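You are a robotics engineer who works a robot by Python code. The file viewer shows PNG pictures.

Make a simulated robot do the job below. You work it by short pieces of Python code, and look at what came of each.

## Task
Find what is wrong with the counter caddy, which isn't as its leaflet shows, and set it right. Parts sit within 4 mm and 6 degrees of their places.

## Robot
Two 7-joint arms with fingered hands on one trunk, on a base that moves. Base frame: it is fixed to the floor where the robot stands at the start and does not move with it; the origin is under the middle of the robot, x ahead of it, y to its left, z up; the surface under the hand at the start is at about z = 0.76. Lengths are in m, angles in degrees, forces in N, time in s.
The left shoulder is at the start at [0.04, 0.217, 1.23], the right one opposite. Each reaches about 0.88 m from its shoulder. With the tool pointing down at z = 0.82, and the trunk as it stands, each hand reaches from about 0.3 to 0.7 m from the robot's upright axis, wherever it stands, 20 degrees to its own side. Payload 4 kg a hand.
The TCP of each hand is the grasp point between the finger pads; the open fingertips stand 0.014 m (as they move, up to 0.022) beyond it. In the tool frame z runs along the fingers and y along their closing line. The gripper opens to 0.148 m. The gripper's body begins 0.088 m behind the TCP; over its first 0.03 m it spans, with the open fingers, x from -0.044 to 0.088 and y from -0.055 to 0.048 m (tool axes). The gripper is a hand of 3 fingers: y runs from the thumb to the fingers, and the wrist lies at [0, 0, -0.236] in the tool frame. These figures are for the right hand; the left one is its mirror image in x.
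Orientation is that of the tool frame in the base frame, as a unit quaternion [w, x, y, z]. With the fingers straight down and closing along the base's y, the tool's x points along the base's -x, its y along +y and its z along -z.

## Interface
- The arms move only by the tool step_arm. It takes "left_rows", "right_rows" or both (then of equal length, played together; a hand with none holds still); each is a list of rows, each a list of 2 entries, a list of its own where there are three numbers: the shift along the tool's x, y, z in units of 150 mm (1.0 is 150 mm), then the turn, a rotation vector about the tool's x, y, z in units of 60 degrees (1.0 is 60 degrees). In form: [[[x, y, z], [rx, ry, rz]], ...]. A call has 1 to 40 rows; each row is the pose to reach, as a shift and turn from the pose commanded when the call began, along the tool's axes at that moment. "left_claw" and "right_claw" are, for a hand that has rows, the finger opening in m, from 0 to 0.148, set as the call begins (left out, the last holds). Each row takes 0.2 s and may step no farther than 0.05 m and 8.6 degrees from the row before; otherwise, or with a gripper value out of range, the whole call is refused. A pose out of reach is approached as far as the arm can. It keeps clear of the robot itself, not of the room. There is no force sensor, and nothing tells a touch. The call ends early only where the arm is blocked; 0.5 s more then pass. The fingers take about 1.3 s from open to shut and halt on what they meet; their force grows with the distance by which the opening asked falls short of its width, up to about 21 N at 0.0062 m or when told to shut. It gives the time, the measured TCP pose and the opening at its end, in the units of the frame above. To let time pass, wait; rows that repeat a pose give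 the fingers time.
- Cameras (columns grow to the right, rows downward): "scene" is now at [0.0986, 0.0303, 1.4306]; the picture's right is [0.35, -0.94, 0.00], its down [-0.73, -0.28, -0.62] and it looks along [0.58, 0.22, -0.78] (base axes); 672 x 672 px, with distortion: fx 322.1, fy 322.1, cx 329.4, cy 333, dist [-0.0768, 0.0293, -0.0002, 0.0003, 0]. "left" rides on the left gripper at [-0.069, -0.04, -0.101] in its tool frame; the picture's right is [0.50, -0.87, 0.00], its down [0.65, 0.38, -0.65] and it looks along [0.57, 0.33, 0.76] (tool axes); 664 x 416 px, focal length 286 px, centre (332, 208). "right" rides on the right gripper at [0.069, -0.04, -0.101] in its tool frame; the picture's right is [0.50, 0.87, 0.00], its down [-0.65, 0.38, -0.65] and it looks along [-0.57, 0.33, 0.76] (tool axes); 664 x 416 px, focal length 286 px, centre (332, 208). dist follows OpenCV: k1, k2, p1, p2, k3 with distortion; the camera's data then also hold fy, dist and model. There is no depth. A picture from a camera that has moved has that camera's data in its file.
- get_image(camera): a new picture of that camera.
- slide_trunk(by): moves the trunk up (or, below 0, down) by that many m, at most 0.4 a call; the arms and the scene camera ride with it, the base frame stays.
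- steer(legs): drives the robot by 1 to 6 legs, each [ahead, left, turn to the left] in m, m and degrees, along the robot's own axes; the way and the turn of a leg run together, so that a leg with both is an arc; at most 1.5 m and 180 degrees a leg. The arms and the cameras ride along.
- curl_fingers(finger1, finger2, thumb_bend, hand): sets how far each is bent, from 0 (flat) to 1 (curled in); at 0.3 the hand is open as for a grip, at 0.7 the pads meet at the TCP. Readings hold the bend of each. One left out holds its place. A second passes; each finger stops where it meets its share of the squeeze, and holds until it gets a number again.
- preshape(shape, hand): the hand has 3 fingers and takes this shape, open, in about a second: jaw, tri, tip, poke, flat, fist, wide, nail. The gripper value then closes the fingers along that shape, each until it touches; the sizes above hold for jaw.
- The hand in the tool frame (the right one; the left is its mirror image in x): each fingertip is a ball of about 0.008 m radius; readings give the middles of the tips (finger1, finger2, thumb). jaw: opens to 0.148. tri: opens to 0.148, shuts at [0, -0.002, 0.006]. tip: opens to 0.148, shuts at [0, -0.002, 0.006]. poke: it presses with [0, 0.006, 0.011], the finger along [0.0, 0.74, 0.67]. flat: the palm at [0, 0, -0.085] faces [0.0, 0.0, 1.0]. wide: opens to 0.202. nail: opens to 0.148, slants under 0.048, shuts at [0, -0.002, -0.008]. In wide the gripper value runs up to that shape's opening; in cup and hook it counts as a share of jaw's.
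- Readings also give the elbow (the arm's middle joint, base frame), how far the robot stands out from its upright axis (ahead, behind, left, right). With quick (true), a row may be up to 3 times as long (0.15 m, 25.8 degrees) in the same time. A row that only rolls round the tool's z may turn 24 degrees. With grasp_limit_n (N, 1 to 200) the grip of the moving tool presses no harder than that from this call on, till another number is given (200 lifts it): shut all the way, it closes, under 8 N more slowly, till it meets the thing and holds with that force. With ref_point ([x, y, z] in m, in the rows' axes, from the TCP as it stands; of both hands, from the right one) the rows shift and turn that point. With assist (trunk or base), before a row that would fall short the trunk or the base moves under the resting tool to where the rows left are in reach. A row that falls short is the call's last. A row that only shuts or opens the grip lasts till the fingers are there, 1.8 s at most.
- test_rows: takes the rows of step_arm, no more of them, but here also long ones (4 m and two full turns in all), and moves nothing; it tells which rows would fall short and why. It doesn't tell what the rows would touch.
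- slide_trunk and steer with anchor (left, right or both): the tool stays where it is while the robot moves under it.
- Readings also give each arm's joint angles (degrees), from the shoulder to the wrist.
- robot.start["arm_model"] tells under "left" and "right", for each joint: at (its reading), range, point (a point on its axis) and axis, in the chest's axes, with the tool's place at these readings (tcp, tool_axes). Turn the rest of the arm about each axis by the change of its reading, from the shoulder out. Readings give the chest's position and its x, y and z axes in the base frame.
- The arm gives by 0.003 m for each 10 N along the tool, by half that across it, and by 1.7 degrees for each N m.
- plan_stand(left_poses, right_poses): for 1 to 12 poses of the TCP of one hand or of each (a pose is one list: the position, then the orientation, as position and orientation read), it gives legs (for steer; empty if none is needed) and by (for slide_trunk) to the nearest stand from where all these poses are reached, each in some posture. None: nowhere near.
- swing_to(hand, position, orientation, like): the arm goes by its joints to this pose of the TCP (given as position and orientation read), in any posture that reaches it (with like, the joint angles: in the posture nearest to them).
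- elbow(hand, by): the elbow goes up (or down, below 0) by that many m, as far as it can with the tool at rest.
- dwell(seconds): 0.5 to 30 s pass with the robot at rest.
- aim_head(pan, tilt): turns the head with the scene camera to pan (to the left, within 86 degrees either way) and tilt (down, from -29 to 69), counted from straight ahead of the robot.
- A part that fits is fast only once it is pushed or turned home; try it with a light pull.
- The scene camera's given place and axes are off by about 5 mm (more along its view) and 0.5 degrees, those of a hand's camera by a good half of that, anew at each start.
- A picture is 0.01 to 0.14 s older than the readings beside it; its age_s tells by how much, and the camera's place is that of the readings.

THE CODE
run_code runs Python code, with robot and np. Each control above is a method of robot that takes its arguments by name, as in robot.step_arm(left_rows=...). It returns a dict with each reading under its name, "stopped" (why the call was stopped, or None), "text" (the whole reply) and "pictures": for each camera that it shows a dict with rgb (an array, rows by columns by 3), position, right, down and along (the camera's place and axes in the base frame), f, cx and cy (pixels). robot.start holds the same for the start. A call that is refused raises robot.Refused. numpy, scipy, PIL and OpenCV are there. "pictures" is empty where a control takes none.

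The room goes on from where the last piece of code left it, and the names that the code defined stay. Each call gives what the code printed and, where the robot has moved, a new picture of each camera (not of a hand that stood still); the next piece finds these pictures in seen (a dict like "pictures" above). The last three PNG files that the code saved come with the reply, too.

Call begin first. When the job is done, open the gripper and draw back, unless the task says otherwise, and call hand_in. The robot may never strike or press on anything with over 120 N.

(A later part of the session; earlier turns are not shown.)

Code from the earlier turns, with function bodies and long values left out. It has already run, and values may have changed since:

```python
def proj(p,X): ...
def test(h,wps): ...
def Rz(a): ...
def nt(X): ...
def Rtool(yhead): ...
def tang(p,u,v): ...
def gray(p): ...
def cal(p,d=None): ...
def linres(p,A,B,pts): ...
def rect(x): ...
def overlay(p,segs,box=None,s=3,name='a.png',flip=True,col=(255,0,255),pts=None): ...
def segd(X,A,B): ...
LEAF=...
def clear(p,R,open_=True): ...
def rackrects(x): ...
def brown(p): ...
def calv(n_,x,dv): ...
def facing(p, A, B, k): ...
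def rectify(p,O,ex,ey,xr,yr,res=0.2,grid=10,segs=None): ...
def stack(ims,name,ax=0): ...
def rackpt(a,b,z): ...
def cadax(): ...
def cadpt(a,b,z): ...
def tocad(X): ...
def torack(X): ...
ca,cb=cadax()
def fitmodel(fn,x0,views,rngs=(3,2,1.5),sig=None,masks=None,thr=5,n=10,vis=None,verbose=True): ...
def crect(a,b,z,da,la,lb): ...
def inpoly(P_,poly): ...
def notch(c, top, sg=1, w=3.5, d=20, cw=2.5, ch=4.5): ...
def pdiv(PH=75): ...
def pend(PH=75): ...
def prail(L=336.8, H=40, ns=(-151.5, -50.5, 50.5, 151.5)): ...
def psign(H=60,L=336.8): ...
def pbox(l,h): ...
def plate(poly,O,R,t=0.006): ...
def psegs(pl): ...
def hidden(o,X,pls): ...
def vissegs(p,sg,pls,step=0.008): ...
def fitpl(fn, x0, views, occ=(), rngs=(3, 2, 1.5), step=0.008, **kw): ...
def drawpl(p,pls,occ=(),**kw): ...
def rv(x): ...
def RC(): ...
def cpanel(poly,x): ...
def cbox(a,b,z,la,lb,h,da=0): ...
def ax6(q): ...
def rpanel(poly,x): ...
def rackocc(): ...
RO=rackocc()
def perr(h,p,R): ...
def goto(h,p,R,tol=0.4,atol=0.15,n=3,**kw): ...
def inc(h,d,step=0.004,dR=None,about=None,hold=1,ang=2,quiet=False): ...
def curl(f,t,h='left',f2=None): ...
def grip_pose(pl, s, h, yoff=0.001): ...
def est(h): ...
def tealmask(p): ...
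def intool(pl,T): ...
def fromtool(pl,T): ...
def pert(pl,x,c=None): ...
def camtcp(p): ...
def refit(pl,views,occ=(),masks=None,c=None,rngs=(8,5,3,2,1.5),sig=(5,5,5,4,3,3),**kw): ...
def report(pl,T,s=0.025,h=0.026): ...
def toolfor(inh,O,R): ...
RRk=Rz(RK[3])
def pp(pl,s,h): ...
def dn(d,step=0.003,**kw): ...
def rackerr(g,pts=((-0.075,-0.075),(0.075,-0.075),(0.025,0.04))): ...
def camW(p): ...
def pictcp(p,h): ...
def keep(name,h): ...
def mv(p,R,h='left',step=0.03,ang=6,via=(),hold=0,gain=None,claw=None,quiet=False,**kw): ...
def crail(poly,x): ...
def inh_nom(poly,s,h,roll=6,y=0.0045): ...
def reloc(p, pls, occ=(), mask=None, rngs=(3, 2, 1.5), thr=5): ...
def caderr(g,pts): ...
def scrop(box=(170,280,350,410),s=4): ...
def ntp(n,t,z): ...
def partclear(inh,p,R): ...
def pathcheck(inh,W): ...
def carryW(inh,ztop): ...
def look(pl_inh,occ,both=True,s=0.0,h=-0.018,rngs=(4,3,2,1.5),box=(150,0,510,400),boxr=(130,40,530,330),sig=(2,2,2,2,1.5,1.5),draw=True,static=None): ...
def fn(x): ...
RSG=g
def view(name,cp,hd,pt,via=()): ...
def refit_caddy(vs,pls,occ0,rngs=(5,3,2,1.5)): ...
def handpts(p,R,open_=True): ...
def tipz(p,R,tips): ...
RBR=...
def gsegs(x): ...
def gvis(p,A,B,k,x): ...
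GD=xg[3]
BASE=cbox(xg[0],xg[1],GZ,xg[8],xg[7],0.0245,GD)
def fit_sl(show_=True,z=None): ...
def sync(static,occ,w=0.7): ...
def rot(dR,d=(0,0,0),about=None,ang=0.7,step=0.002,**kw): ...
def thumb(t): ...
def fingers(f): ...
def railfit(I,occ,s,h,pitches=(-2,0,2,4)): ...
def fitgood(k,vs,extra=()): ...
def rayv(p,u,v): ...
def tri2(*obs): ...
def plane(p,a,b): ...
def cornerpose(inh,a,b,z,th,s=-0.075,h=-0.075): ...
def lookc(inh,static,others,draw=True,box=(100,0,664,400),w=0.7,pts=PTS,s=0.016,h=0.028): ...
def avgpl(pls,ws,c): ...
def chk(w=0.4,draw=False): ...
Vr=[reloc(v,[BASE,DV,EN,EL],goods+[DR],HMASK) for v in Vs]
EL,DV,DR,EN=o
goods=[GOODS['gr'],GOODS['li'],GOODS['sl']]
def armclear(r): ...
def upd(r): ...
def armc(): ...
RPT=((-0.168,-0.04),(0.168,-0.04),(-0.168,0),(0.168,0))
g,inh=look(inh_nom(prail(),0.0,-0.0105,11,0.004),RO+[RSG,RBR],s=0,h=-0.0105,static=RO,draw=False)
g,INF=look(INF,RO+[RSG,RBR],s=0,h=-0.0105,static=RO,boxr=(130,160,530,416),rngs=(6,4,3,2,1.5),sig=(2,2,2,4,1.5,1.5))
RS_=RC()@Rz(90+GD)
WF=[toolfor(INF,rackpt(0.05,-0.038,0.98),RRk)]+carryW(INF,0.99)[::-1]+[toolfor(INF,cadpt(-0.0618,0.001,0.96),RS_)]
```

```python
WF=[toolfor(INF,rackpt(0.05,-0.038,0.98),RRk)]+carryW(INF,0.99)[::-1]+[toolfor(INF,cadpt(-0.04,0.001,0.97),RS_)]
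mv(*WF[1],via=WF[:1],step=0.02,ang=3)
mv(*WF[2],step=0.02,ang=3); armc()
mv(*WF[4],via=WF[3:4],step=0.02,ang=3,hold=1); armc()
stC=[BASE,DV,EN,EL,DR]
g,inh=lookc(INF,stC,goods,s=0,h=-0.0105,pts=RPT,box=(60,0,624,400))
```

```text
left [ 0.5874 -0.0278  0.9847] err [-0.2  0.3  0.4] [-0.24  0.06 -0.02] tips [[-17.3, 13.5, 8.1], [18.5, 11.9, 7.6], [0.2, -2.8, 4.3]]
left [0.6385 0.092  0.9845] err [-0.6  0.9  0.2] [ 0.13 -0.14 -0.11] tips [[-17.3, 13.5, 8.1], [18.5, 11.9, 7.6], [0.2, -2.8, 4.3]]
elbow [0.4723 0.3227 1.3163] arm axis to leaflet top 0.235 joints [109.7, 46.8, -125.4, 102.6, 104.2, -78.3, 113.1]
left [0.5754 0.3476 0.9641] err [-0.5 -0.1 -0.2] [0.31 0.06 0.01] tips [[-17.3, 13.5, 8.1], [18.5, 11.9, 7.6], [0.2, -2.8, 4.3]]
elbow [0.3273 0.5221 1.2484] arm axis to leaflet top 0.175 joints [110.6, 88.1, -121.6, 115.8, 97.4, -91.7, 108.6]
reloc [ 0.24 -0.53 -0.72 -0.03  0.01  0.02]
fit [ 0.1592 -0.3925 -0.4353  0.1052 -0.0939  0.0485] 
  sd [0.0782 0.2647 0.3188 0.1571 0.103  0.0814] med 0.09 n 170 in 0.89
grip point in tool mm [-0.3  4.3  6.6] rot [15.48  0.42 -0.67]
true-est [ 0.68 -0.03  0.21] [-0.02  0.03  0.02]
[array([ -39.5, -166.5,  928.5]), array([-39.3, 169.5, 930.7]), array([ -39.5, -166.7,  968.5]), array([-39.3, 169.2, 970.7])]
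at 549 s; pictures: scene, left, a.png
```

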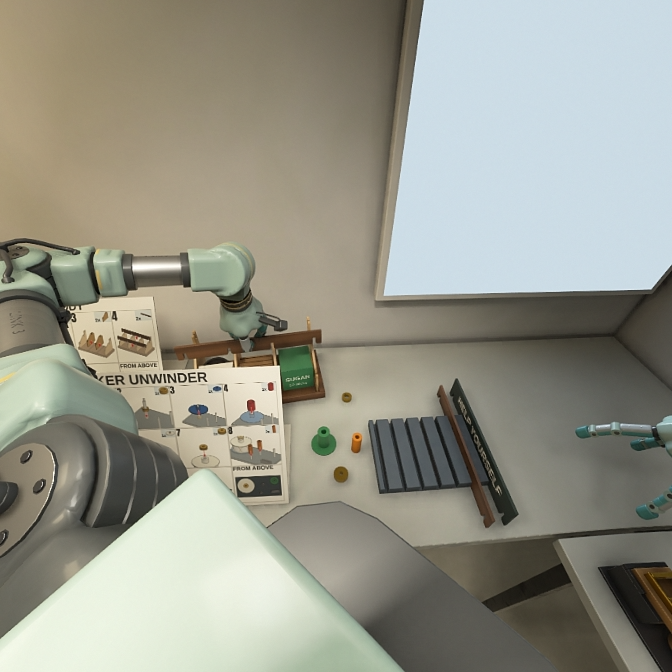

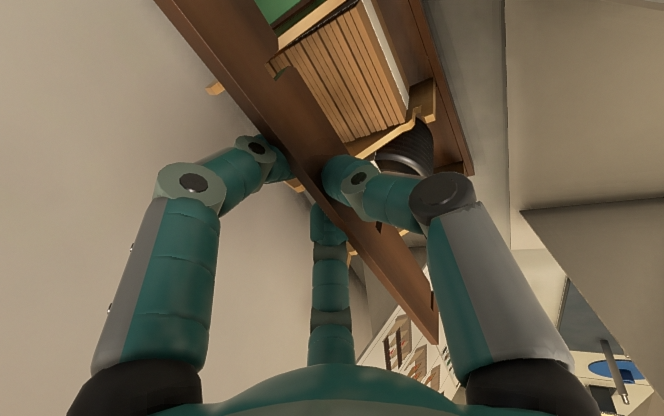

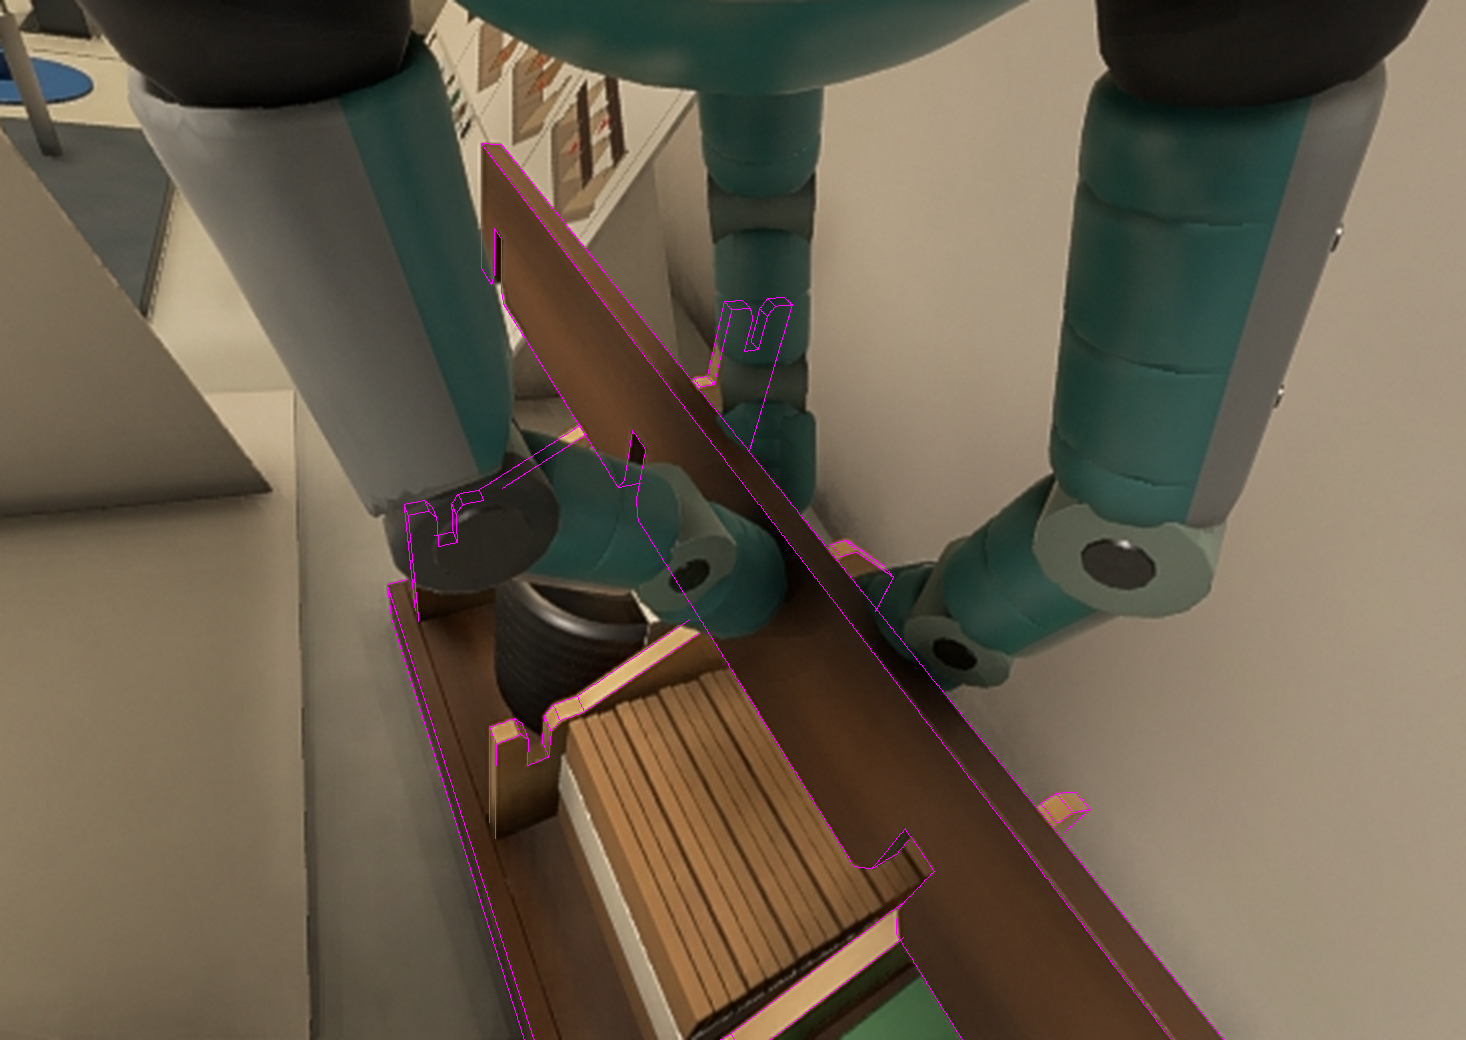

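```python
from PIL import Image, ImageDraw
def circ(p,c,r,z,n=72): return np.array([np.array(proj(p,cadpt(c[0]+r*np.cos(t),c[1]+r*np.sin(t),z))).ravel()[:2] for t in np.linspace(0,2*np.pi,n)])
def drawc(p,cs,box,s,name):
    im=Image.fromarray(p['rgb']).crop(box).resize((int((box[2]-box[0])*s),int((box[3]-box[1])*s)),Image.BICUBIC); d=ImageDraw.Draw(im)
    for (c,r,z,col) in cs:
        q=(circ(p,c,r,z)+0.5-np.array(box[:2]))*s; d.line([tuple(x) for x in q],fill=col,width=1)
    im.rotate(180).save(name)
cs=[((-0.014,0.0995),0.0425,0.853,'magenta'),((-0.014,0.0995),0.037,0.861,'yellow'),((-0.014,0.0995),0.0425,0.7845,'cyan')]
drawc(Vr[0],cs,(380,50,540,210),6,'a.png'); drawc(Vr[1],cs,(310,250,430,350),8,'b.png')
```

```text
at 549 s; pictures: a.png, b.png
```

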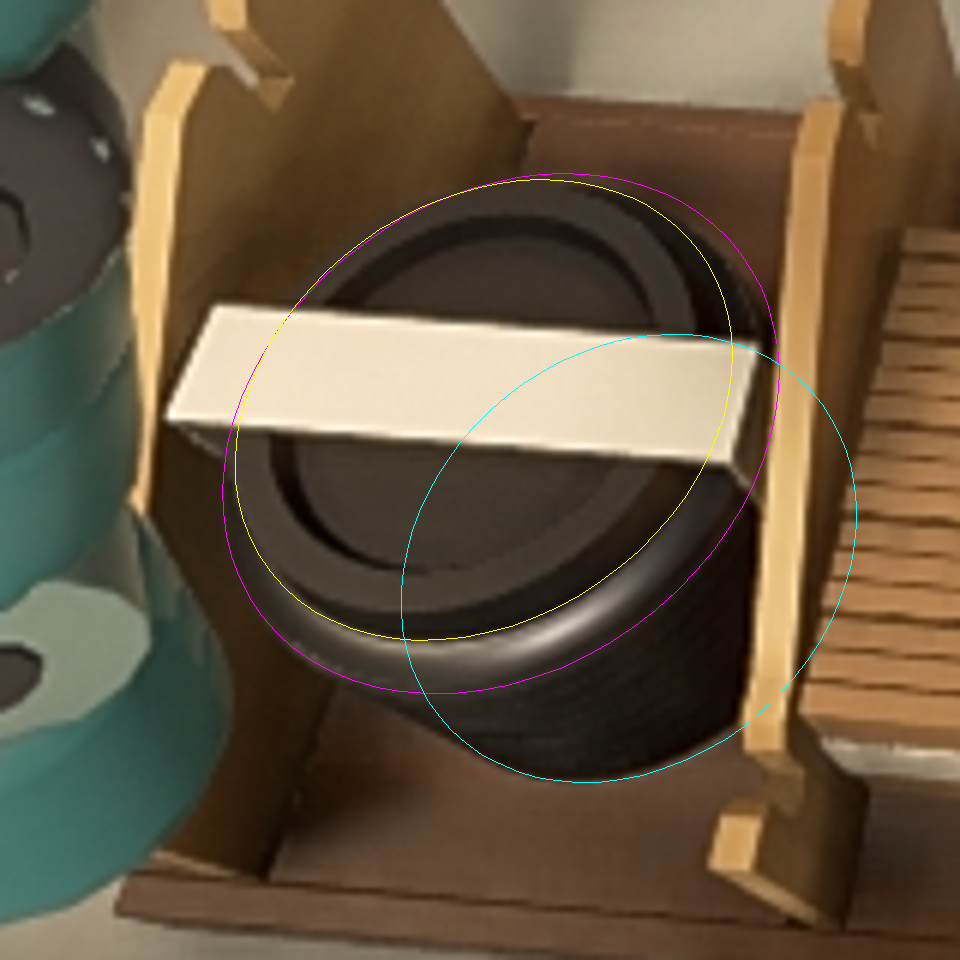

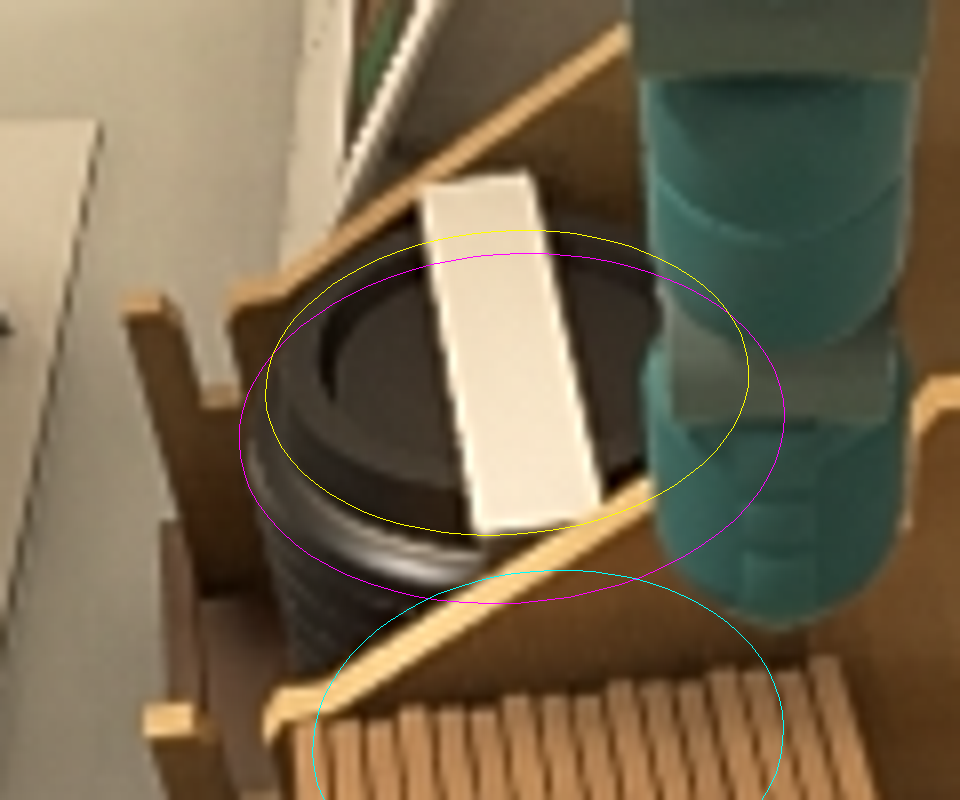

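```python
INF=avgpl([INF,inh],[1,1],np.array([0,0,-0.01])); RS_=RC()@Rz(90)
mv(*toolfor(INF,cadpt(-0.0622,0.0011,0.906),RS_),via=[toolfor(INF,cadpt(-0.045,0.001,0.925),RS_)],step=0.008,ang=1,hold=1); armc()
g,inh=lookc(INF,stC,goods,s=0,h=-0.0105,pts=RPT,box=(60,0,624,400))
```

```text
left [0.5566 0.3375 0.9013] err [ 0.9 -0.4  0.8] [-0.28  0.04 -0.12] tips [[-17.3, 13.5, 8.1], [18.5, 11.9, 7.6], [0.2, -2.8, 4.3]]
elbow [0.3332 0.5131 1.2413] arm axis to leaflet top 0.11 joints [101.3, 86.0, -125.6, 117.5, 84.7, -78.9, 112.4]
reloc [-0.52 -0.85 -0.48 -0.02  0.03  0.04]
fit [ 0.0486 -0.2547 -0.2779  0.1356 -0.061   0.0255] 
  sd [0.0762 0.272  0.3264 0.1628 0.1014 0.0798] med 0.09 n 169 in 0.88
grip point in tool mm [-0.3  4.3  6.7] rot [15.56  0.43 -0.67]
true-est [ 0.07 -0.5   0.21] [-0.01  0.04  0.04]
[array([ -61.8, -168. ,  867. ]), array([-61.5, 168. , 865.9]), array([ -61.6, -167.8,  907. ]), array([-61.3, 168.2, 905.9])]
at 551 s; pictures: scene, left, a.png
```

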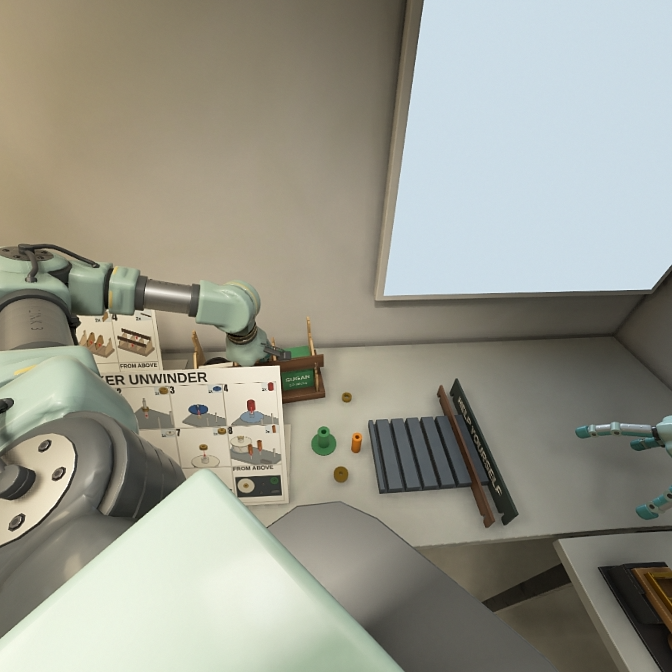

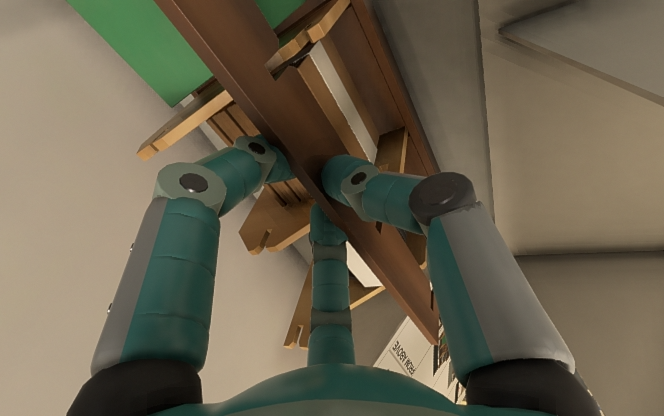

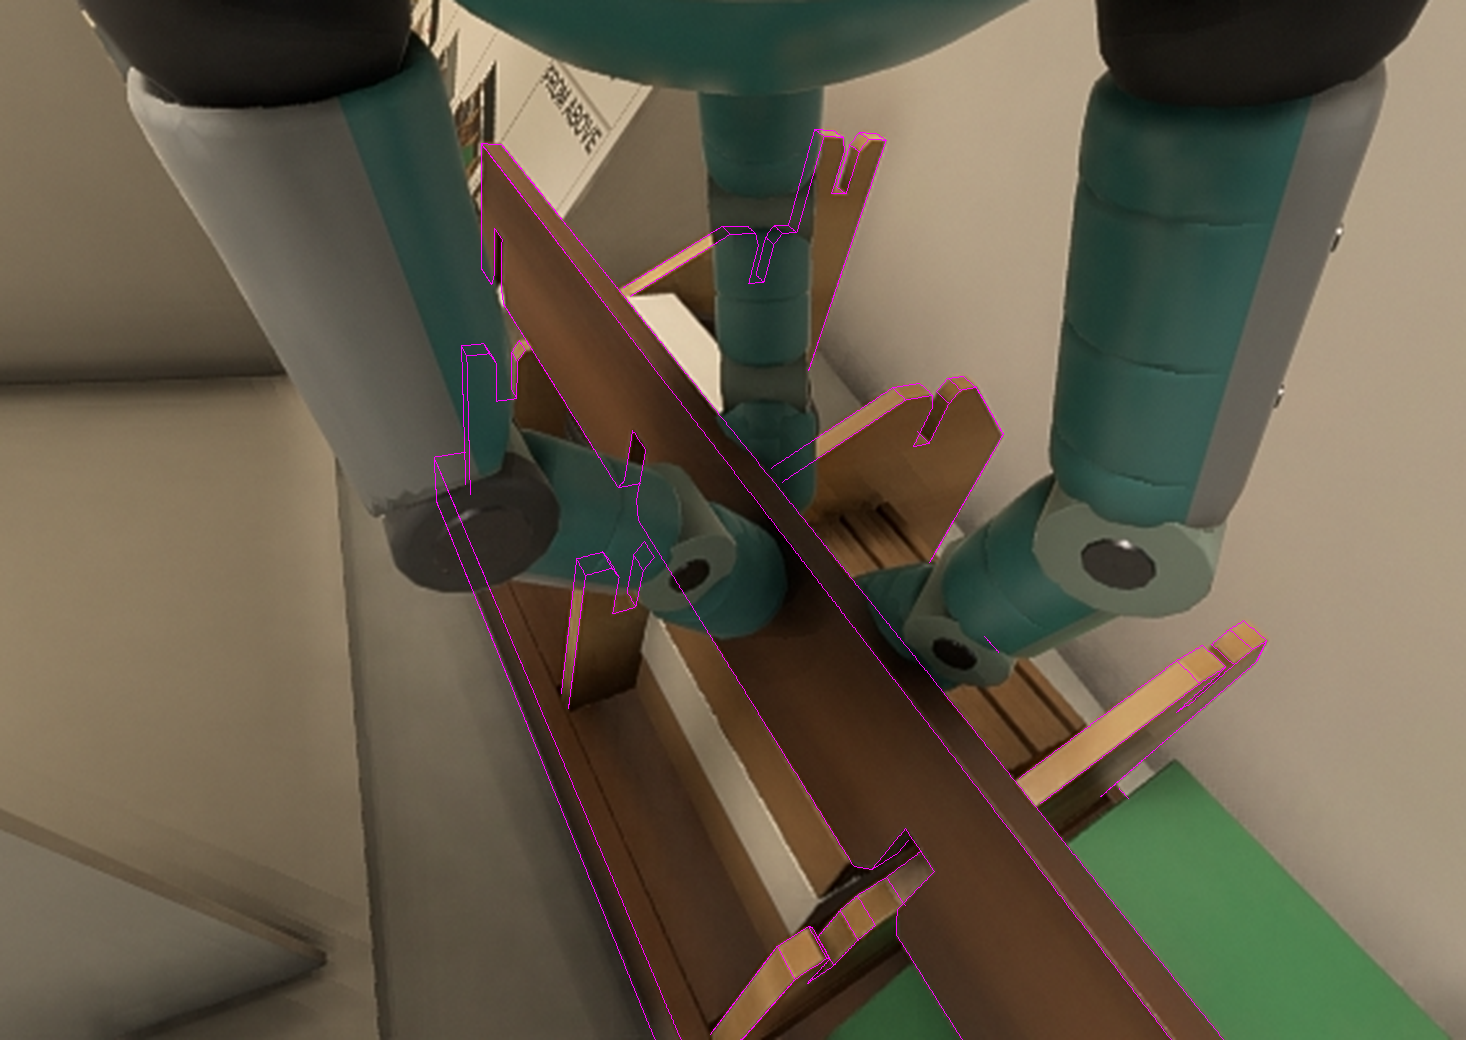

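```python
mv(*toolfor(INF,cadpt(-0.0621,0.0011,0.889),RS_),step=0.004,ang=1,hold=1,gain=0.2)
g,inh=lookc(INF,stC,goods,s=0,h=-0.0105,pts=RPT,draw=False,w=0.5)
mv(*toolfor(INF,cadpt(-0.0620,0.0011,0.875),RS_),step=0.003,ang=1,hold=1,gain=0.1)
g,inh=lookc(INF,stC,goods,s=0,h=-0.0105,pts=RPT,box=(60,0,624,400),w=0.5); armc()
```

```text
left [0.5548 0.3375 0.8813] err [-1.  -0.4 -2.3] [-0.27 -0.21 -0.18] tips [[-17.3, 13.5, 8.1], [18.5, 11.9, 7.6], [0.2, -2.8, 4.3]]
reloc [-0.33 -0.14  1.31  0.01  0.    0.1 ]
fit [-0.0507  0.5332  0.7174  0.0332  0.1027 -0.1494] 
  sd [0.0803 0.2668 0.321  0.1571 0.103  0.0804] med 0.14 n 165 in 0.9
grip point in tool mm [-0.5  3.8  5.5] rot [15.46  0.24 -0.51]
true-est [-0.46  0.16 -0.61] [-0.23 -0.05 -0.02]
[array([ -64. , -167. ,  849.9]), array([-62.6, 168.9, 847.4]), array([ -64. , -166.7,  889.9]), array([-62.6, 169.2, 887.4])]
left [0.5567 0.338  0.8695] err [ 0.7  0.1 -0.1] [ 0.28 -0.08 -0.05] tips [[-17.3, 13.5, 8.1], [18.5, 11.9, 7.6], [0.2, -2.8, 4.3]]
reloc [ 0.3  -0.21 -0.75 -0.07  0.01  0.01]
fit [ 0.0435  0.0165  0.145   0.2969 -0.0782 -0.0096] 
  sd [0.1279 0.276  0.3335 0.1617 0.1068 0.0847] med 0.14 n 162 in 0.91
grip point in tool mm [-0.3  4.1  6.2] rot [15.72  0.44 -0.63]
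true-est [ 1.28  0.13 -0.36] [ 0.12 -0.12 -0.03]
[array([ -60.9, -166.6,  834.1]), array([-60.6, 169.4, 835.5]), array([ -60.8, -166.8,  874.1]), array([-60.5, 169.2, 875.4])]
elbow [0.346  0.5059 1.2291] arm axis to leaflet top 0.082 joints [96.7, 83.7, -126.8, 115.5, 79.3, -73.4, 113.7]
at 554 s; pictures: scene, left, a.png
```

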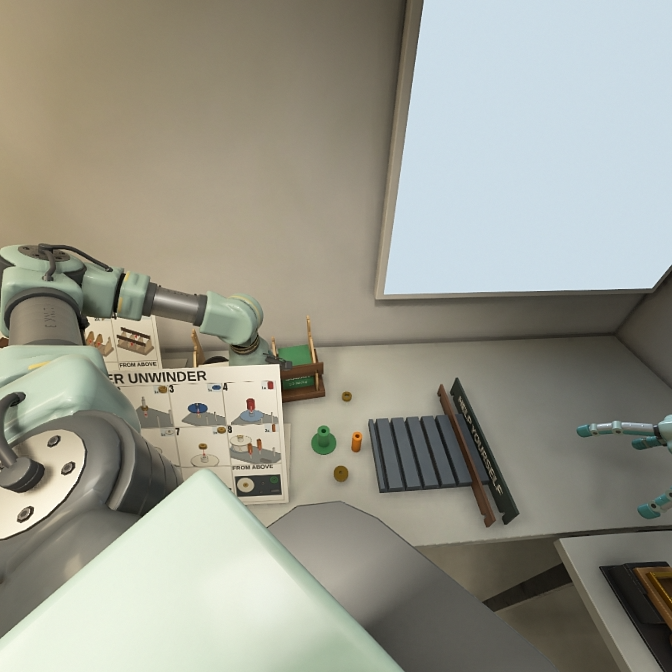

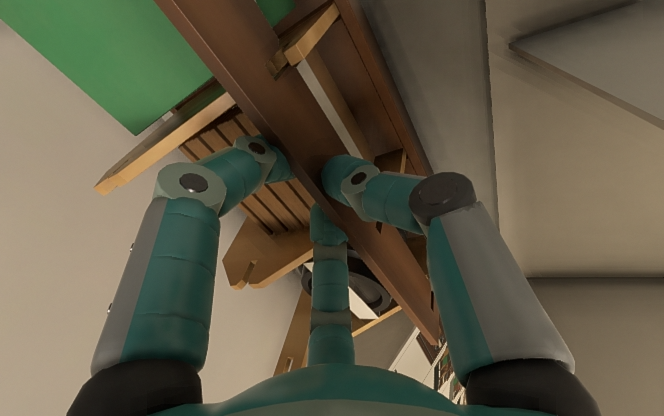

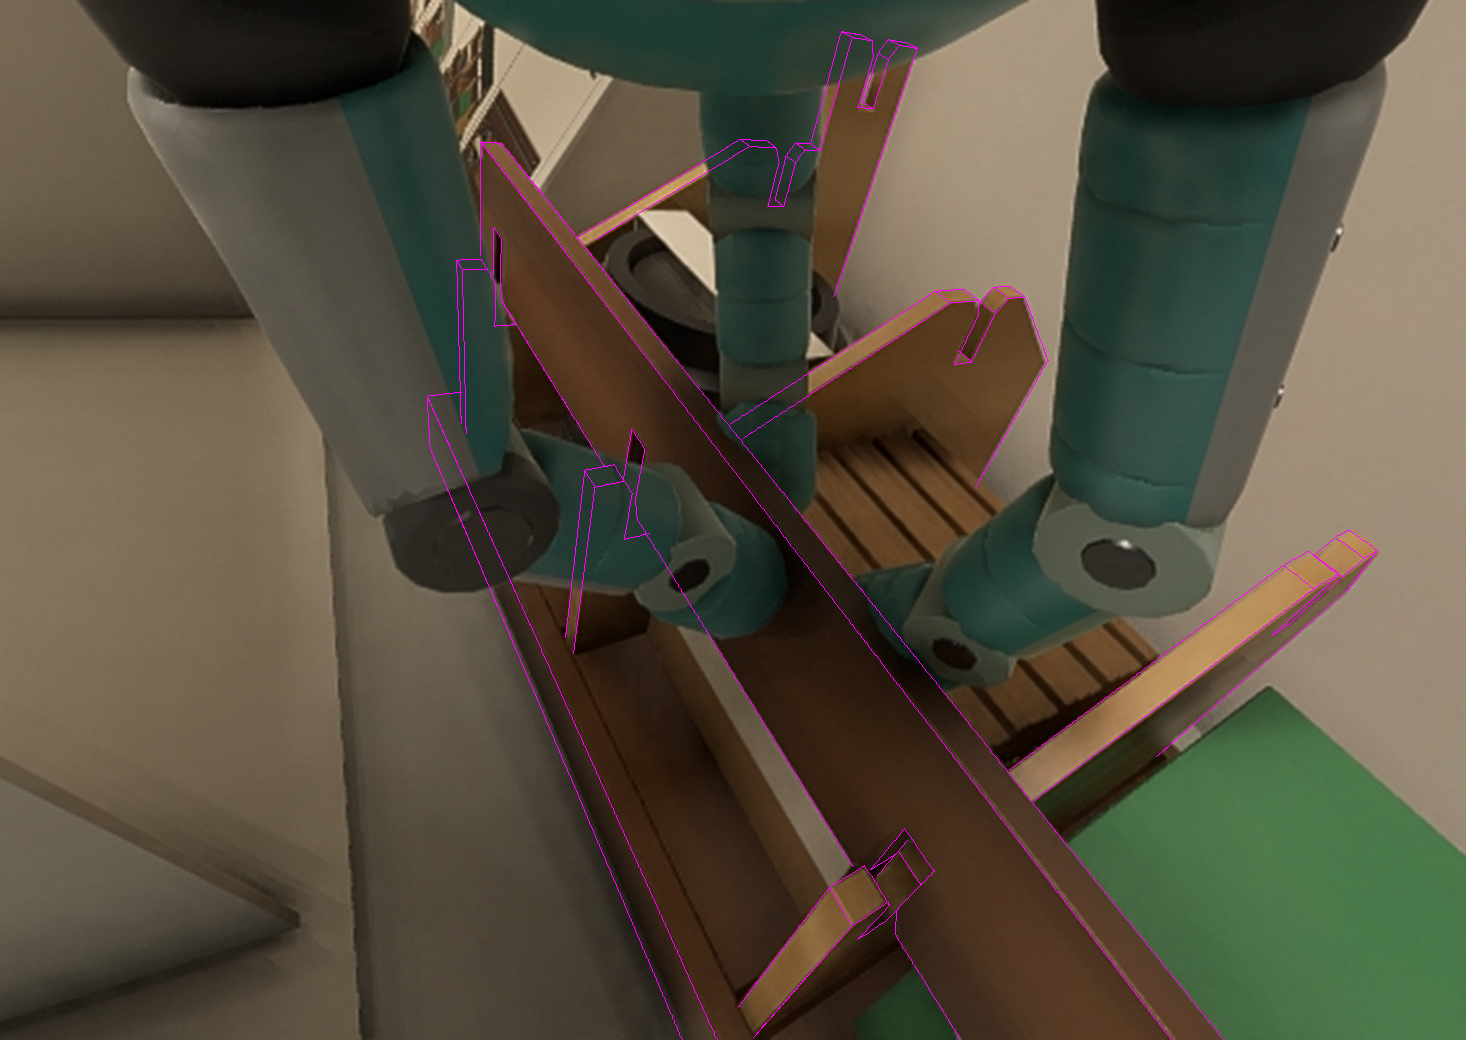

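```python
mv(*toolfor(INF,cadpt(-0.0623,0.0011,0.8662),RS_),step=0.002,ang=1,hold=1,gain=0.0)
g,inh=lookc(INF,stC,goods,s=0,h=-0.0105,pts=RPT,box=(60,0,624,400),w=0.5); armc()
```

```text
left [0.5551 0.3375 0.8612] err [-0.5 -0.3  0.5] [ 0.32 -0.04 -0.07] tips [[-17.3, 13.5, 8.1], [18.5, 11.9, 7.6], [0.2, -2.8, 4.3]]
reloc [-0.21 -0.57 -0.73 -0.05  0.03  0.  ]
fit [-0.111  -0.06    0.0187 -0.0425 -0.0267  0.4326] 
  sd [0.1628 0.3016 0.3624 0.1693 0.1222 0.0993] med 0.16 n 145 in 0.88
grip point in tool mm [-0.4  4.2  6.4] rot [15.38  0.45 -1.07]
true-est [-0.87 -0.21  0.34] [ 0.24 -0.13 -0.07]
[array([ -61.9, -167. ,  825.8]), array([-64.1, 169. , 827.3]), array([ -62.1, -167.2,  865.8]), array([-64.2, 168.8, 867.3])]
elbow [0.3464 0.505  1.2297] arm axis to leaflet top 0.075 joints [95.3, 83.0, -127.2, 115.1, 77.6, -71.8, 114.5]
at 555 s; pictures: scene, left, a.png
```

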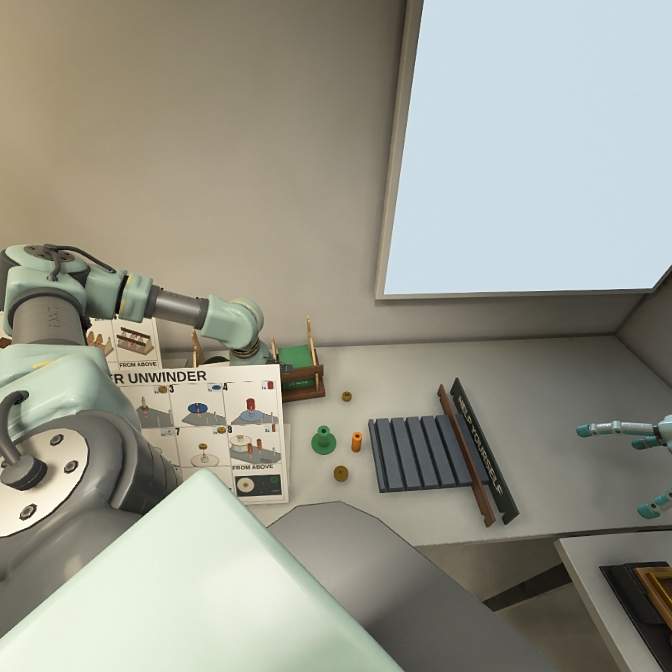

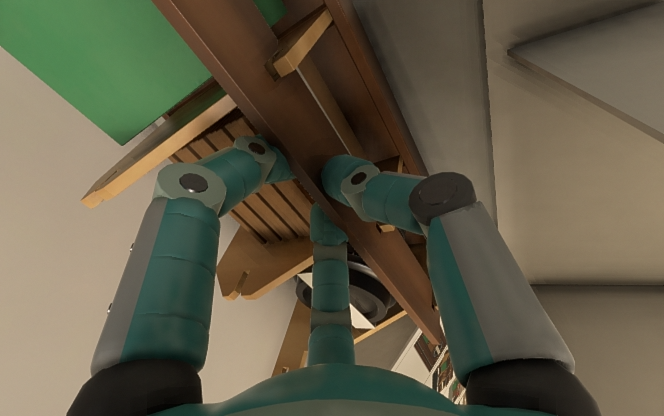

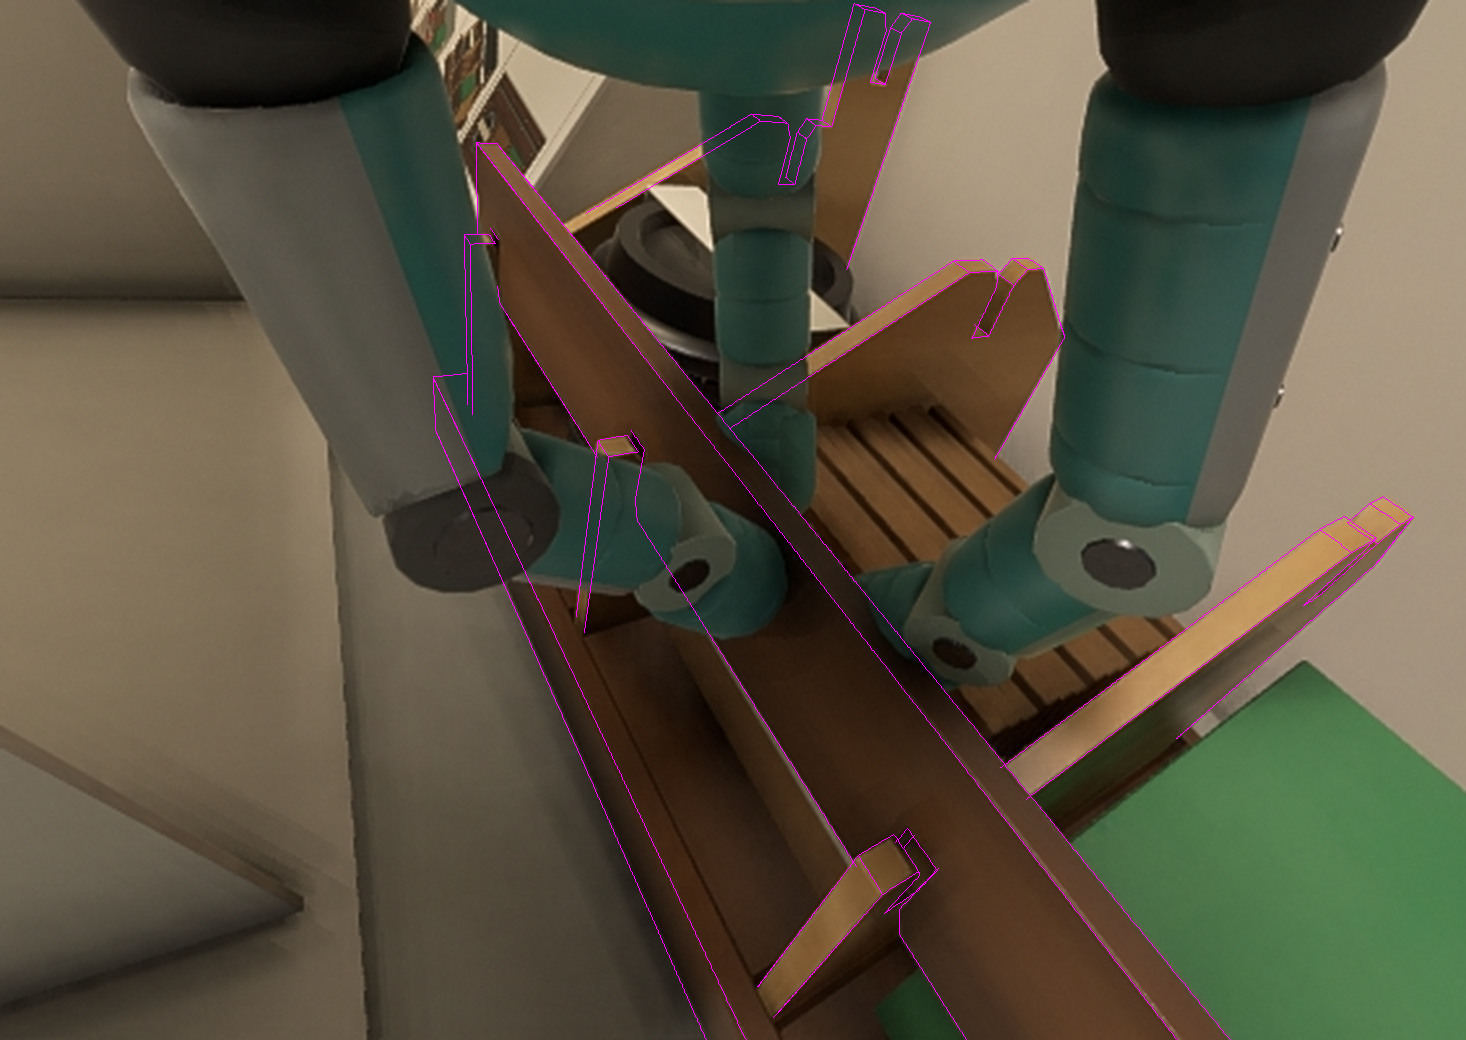

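```python
dn(ca*0.0009+np.array([0,0,-0.0006]),step=0.001,gain=0)
g,inh=lookc(INF,stC,goods,s=0,h=-0.0105,pts=RPT,draw=False,w=0.3)
am=tocad(g['O'])[0]; print(am)
assert abs(am+0.062)<0.0012
curl(0.59,0.68)
FR=crail(prail(),[-0.062,0.0011,0.8464,0,0,0])
A=cal(keep('cur','left')); A=reloc(A,stC,goods+[FR])
drawpl(A,[FR]+stC,[FR]+stC+goods,box=(60,0,624,400),s=2.6,name='a.png')
```

```text
left [0.5569 0.3377 0.8592] err [ 0.8 -0.2 -1. ] [ 0.2  -0.03 -0.07] tips [[-17.2, 12.9, 6.1], [18.4, 13.0, 6.3], [0.7, -3.5, 1.1]]
reloc [-0.35 -0.27  0.17 -0.03  0.01  0.05]
fit [-0.0965  0.5908  2.247  -0.0167 -0.5259 -0.112 ] 
  sd [0.1609 0.2889 0.3463 0.1618 0.1132 0.0911] med 0.15 n 155 in 0.91
grip point in tool mm [-0.4  4.2  4. ] rot [15.41  0.88 -0.47]
true-est [ 0.44 -0.25 -0.69] [ 0.14 -0.09 -0.02]
[array([ -62.4, -166.9,  825.1]), array([-61.4, 169.1, 829.6]), array([ -62.5, -167.4,  865. ]), array([-61.5, 168.5, 869.6])]
-0.062013370923553995
curl [0.59, 0.59, 0.68] [[-25.0, 14.8, 6.4], [25.5, 15.1, 5.9], [0.8, -10.9, 5.4]] 0.0204 [0.5565 0.3373 0.8594]
reloc [-0.32  0.59 -0.25 -0.02  0.01  0.01]
at 558 s; pictures: scene, left, a.png
```

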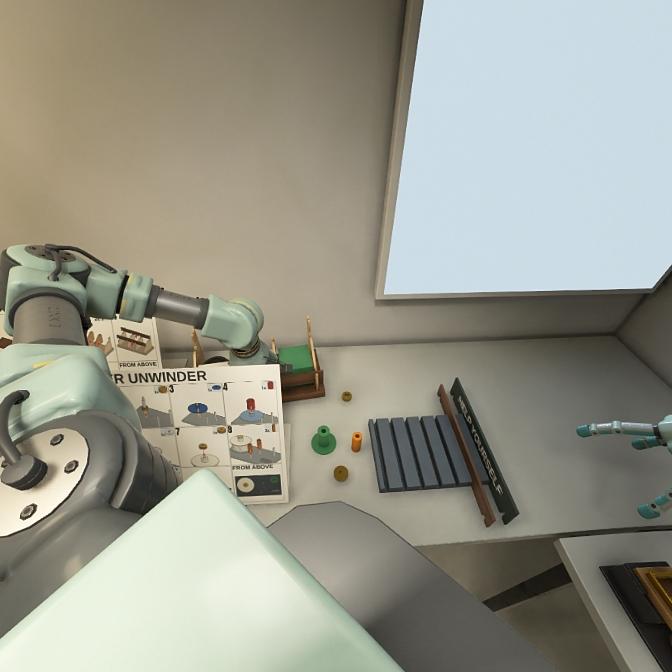

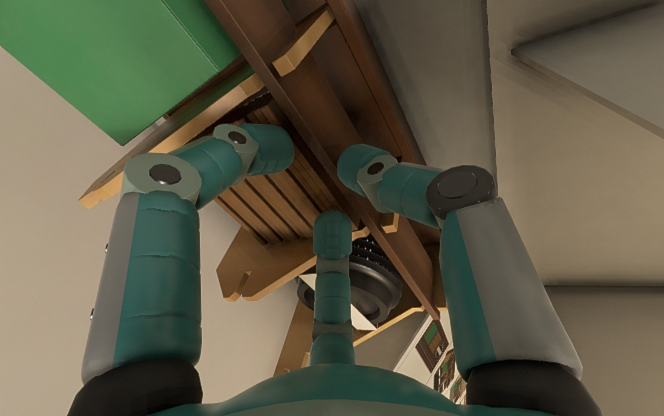

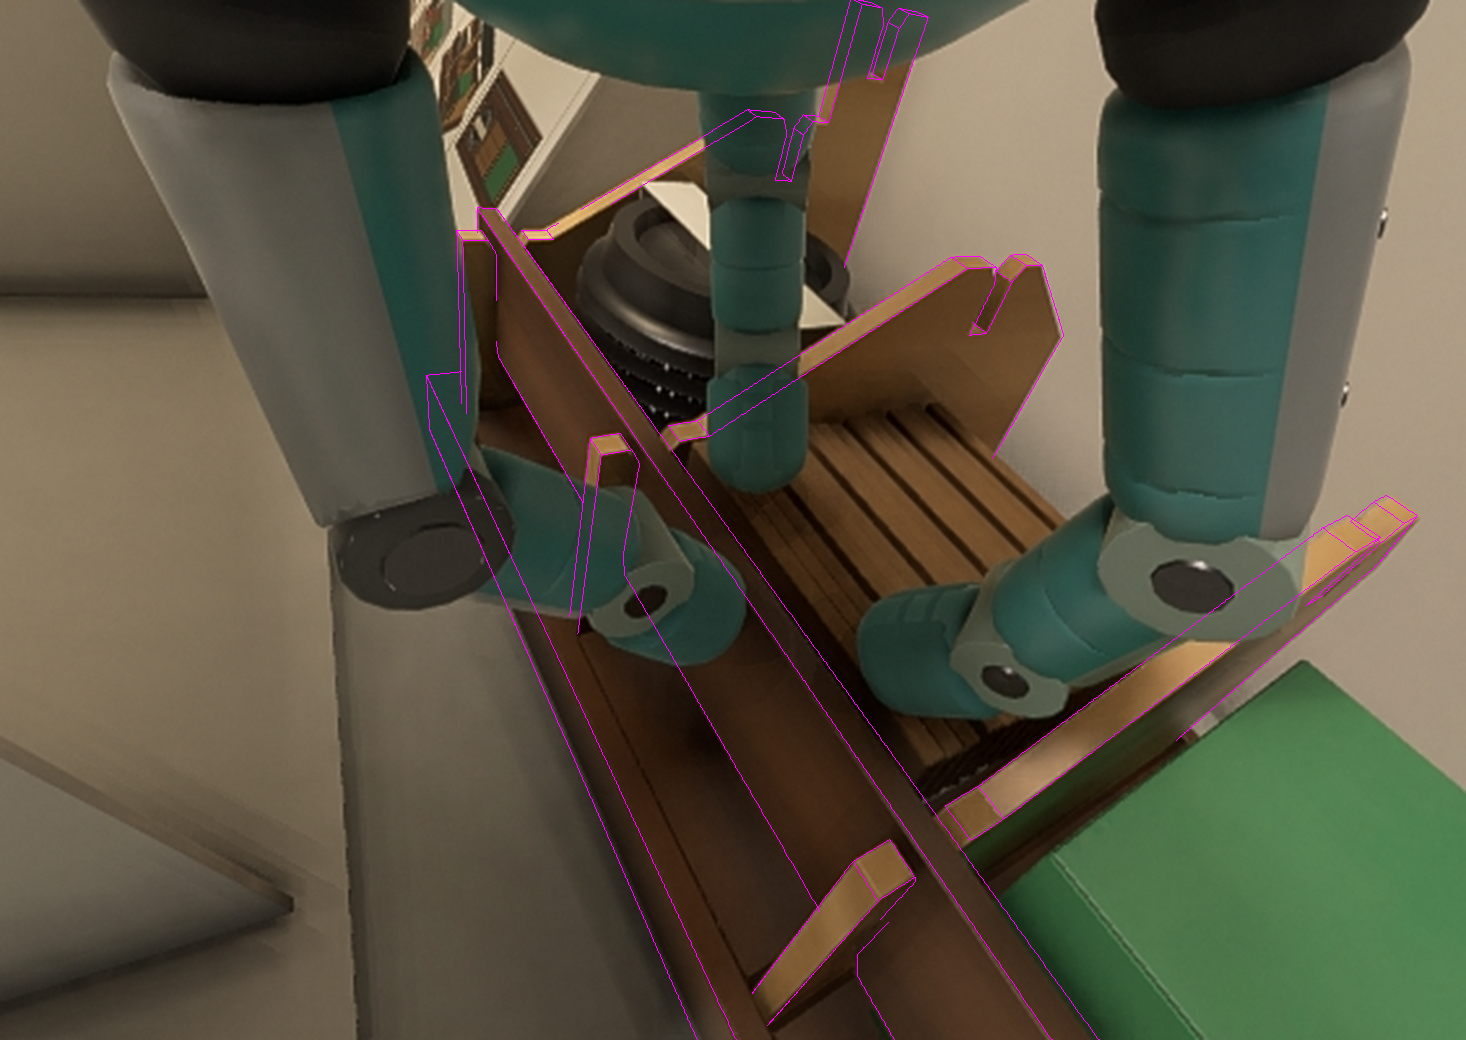

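```python
dn([0,0,0.02],step=0.005,gain=0.3)
p,R=est('left')
wa=(p+ca*0.018+[0,0,0.03],R); wb=(cadpt(-0.035,0,1.0),Rtool(25.9))
pathcheck(None,[wa,wb])
mv(*wb,via=[wa],step=0.015,ang=3); armc()
A=sync(stC,goods+[FR])
g=refit(FR,[A],stC+goods,[tealmask(A)],rngs=(3,2,1.5),sig=(1,1,3,1,1,1)); caderr(g,RPT)
drawpl(A,[g]+stC,[g]+stC+goods,box=(60,0,624,400),s=2.6,name='a.png')
rackerr(RBR,RPT); rackerr(RSG,RPT)
```

```text
left [0.5569 0.3381 0.8807] err [0.6 0.2 0.6] [ 0.12 -0.06 -0.04] tips [[-24.2, 14.4, 6.4], [25.5, 15.1, 5.9], [0.8, -10.9, 5.4]]
part leaf/wall/zmin, hand leaf/wall [9.    9.    9.    0.038 0.16 ]
part leaf/wall/zmin, hand leaf/wall [9.    9.    9.    0.046 0.122]
left [0.5852 0.3509 0.9994] err [-0.8  0.1 -0.6] [-0.22  0.09  0.06] tips [[-23.9, 13.8, 6.2], [25.5, 15.1, 5.9], [0.8, -10.9, 5.4]]
elbow [0.3456 0.5068 1.2567] arm axis to leaflet top 0.221 joints [109.9, 83.6, -112.9, 98.8, 124.6, -104.4, 98.4]
reloc [ 0.76  0.25  0.51  0.02 -0.04 -0.02]
true-est [ 0.45  0.52 -0.08] [-0.   -0.04 -0.02]
fit [ 0.0377  0.2828  3.0197 -1.1909 -0.1978 -0.0988] 
  sd [0.9958 0.1209 2.343  0.155  0.9659 0.0587] med 0.2 n 120 in 0.82
[array([ -61.7, -166.7,  808.8]), array([-61.2, 169.3, 810. ]), array([ -62.6, -166.9,  848.8]), array([-62. , 169.1, 850. ])]
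[array([-166.8,  -76.6,  765. ]), array([169.2, -76.7, 765.3]), array([-166.8,  -76.3,  805. ]), array([169.2, -76.4, 805.3])]
[array([-165.7, -114. ,  786.6]), array([ 170.3, -112.5,  786.4]), array([-165.7, -113.9,  826.6]), array([ 170.3, -112.4,  826.4])]
at 561 s; pictures: scene, left, a.png
```

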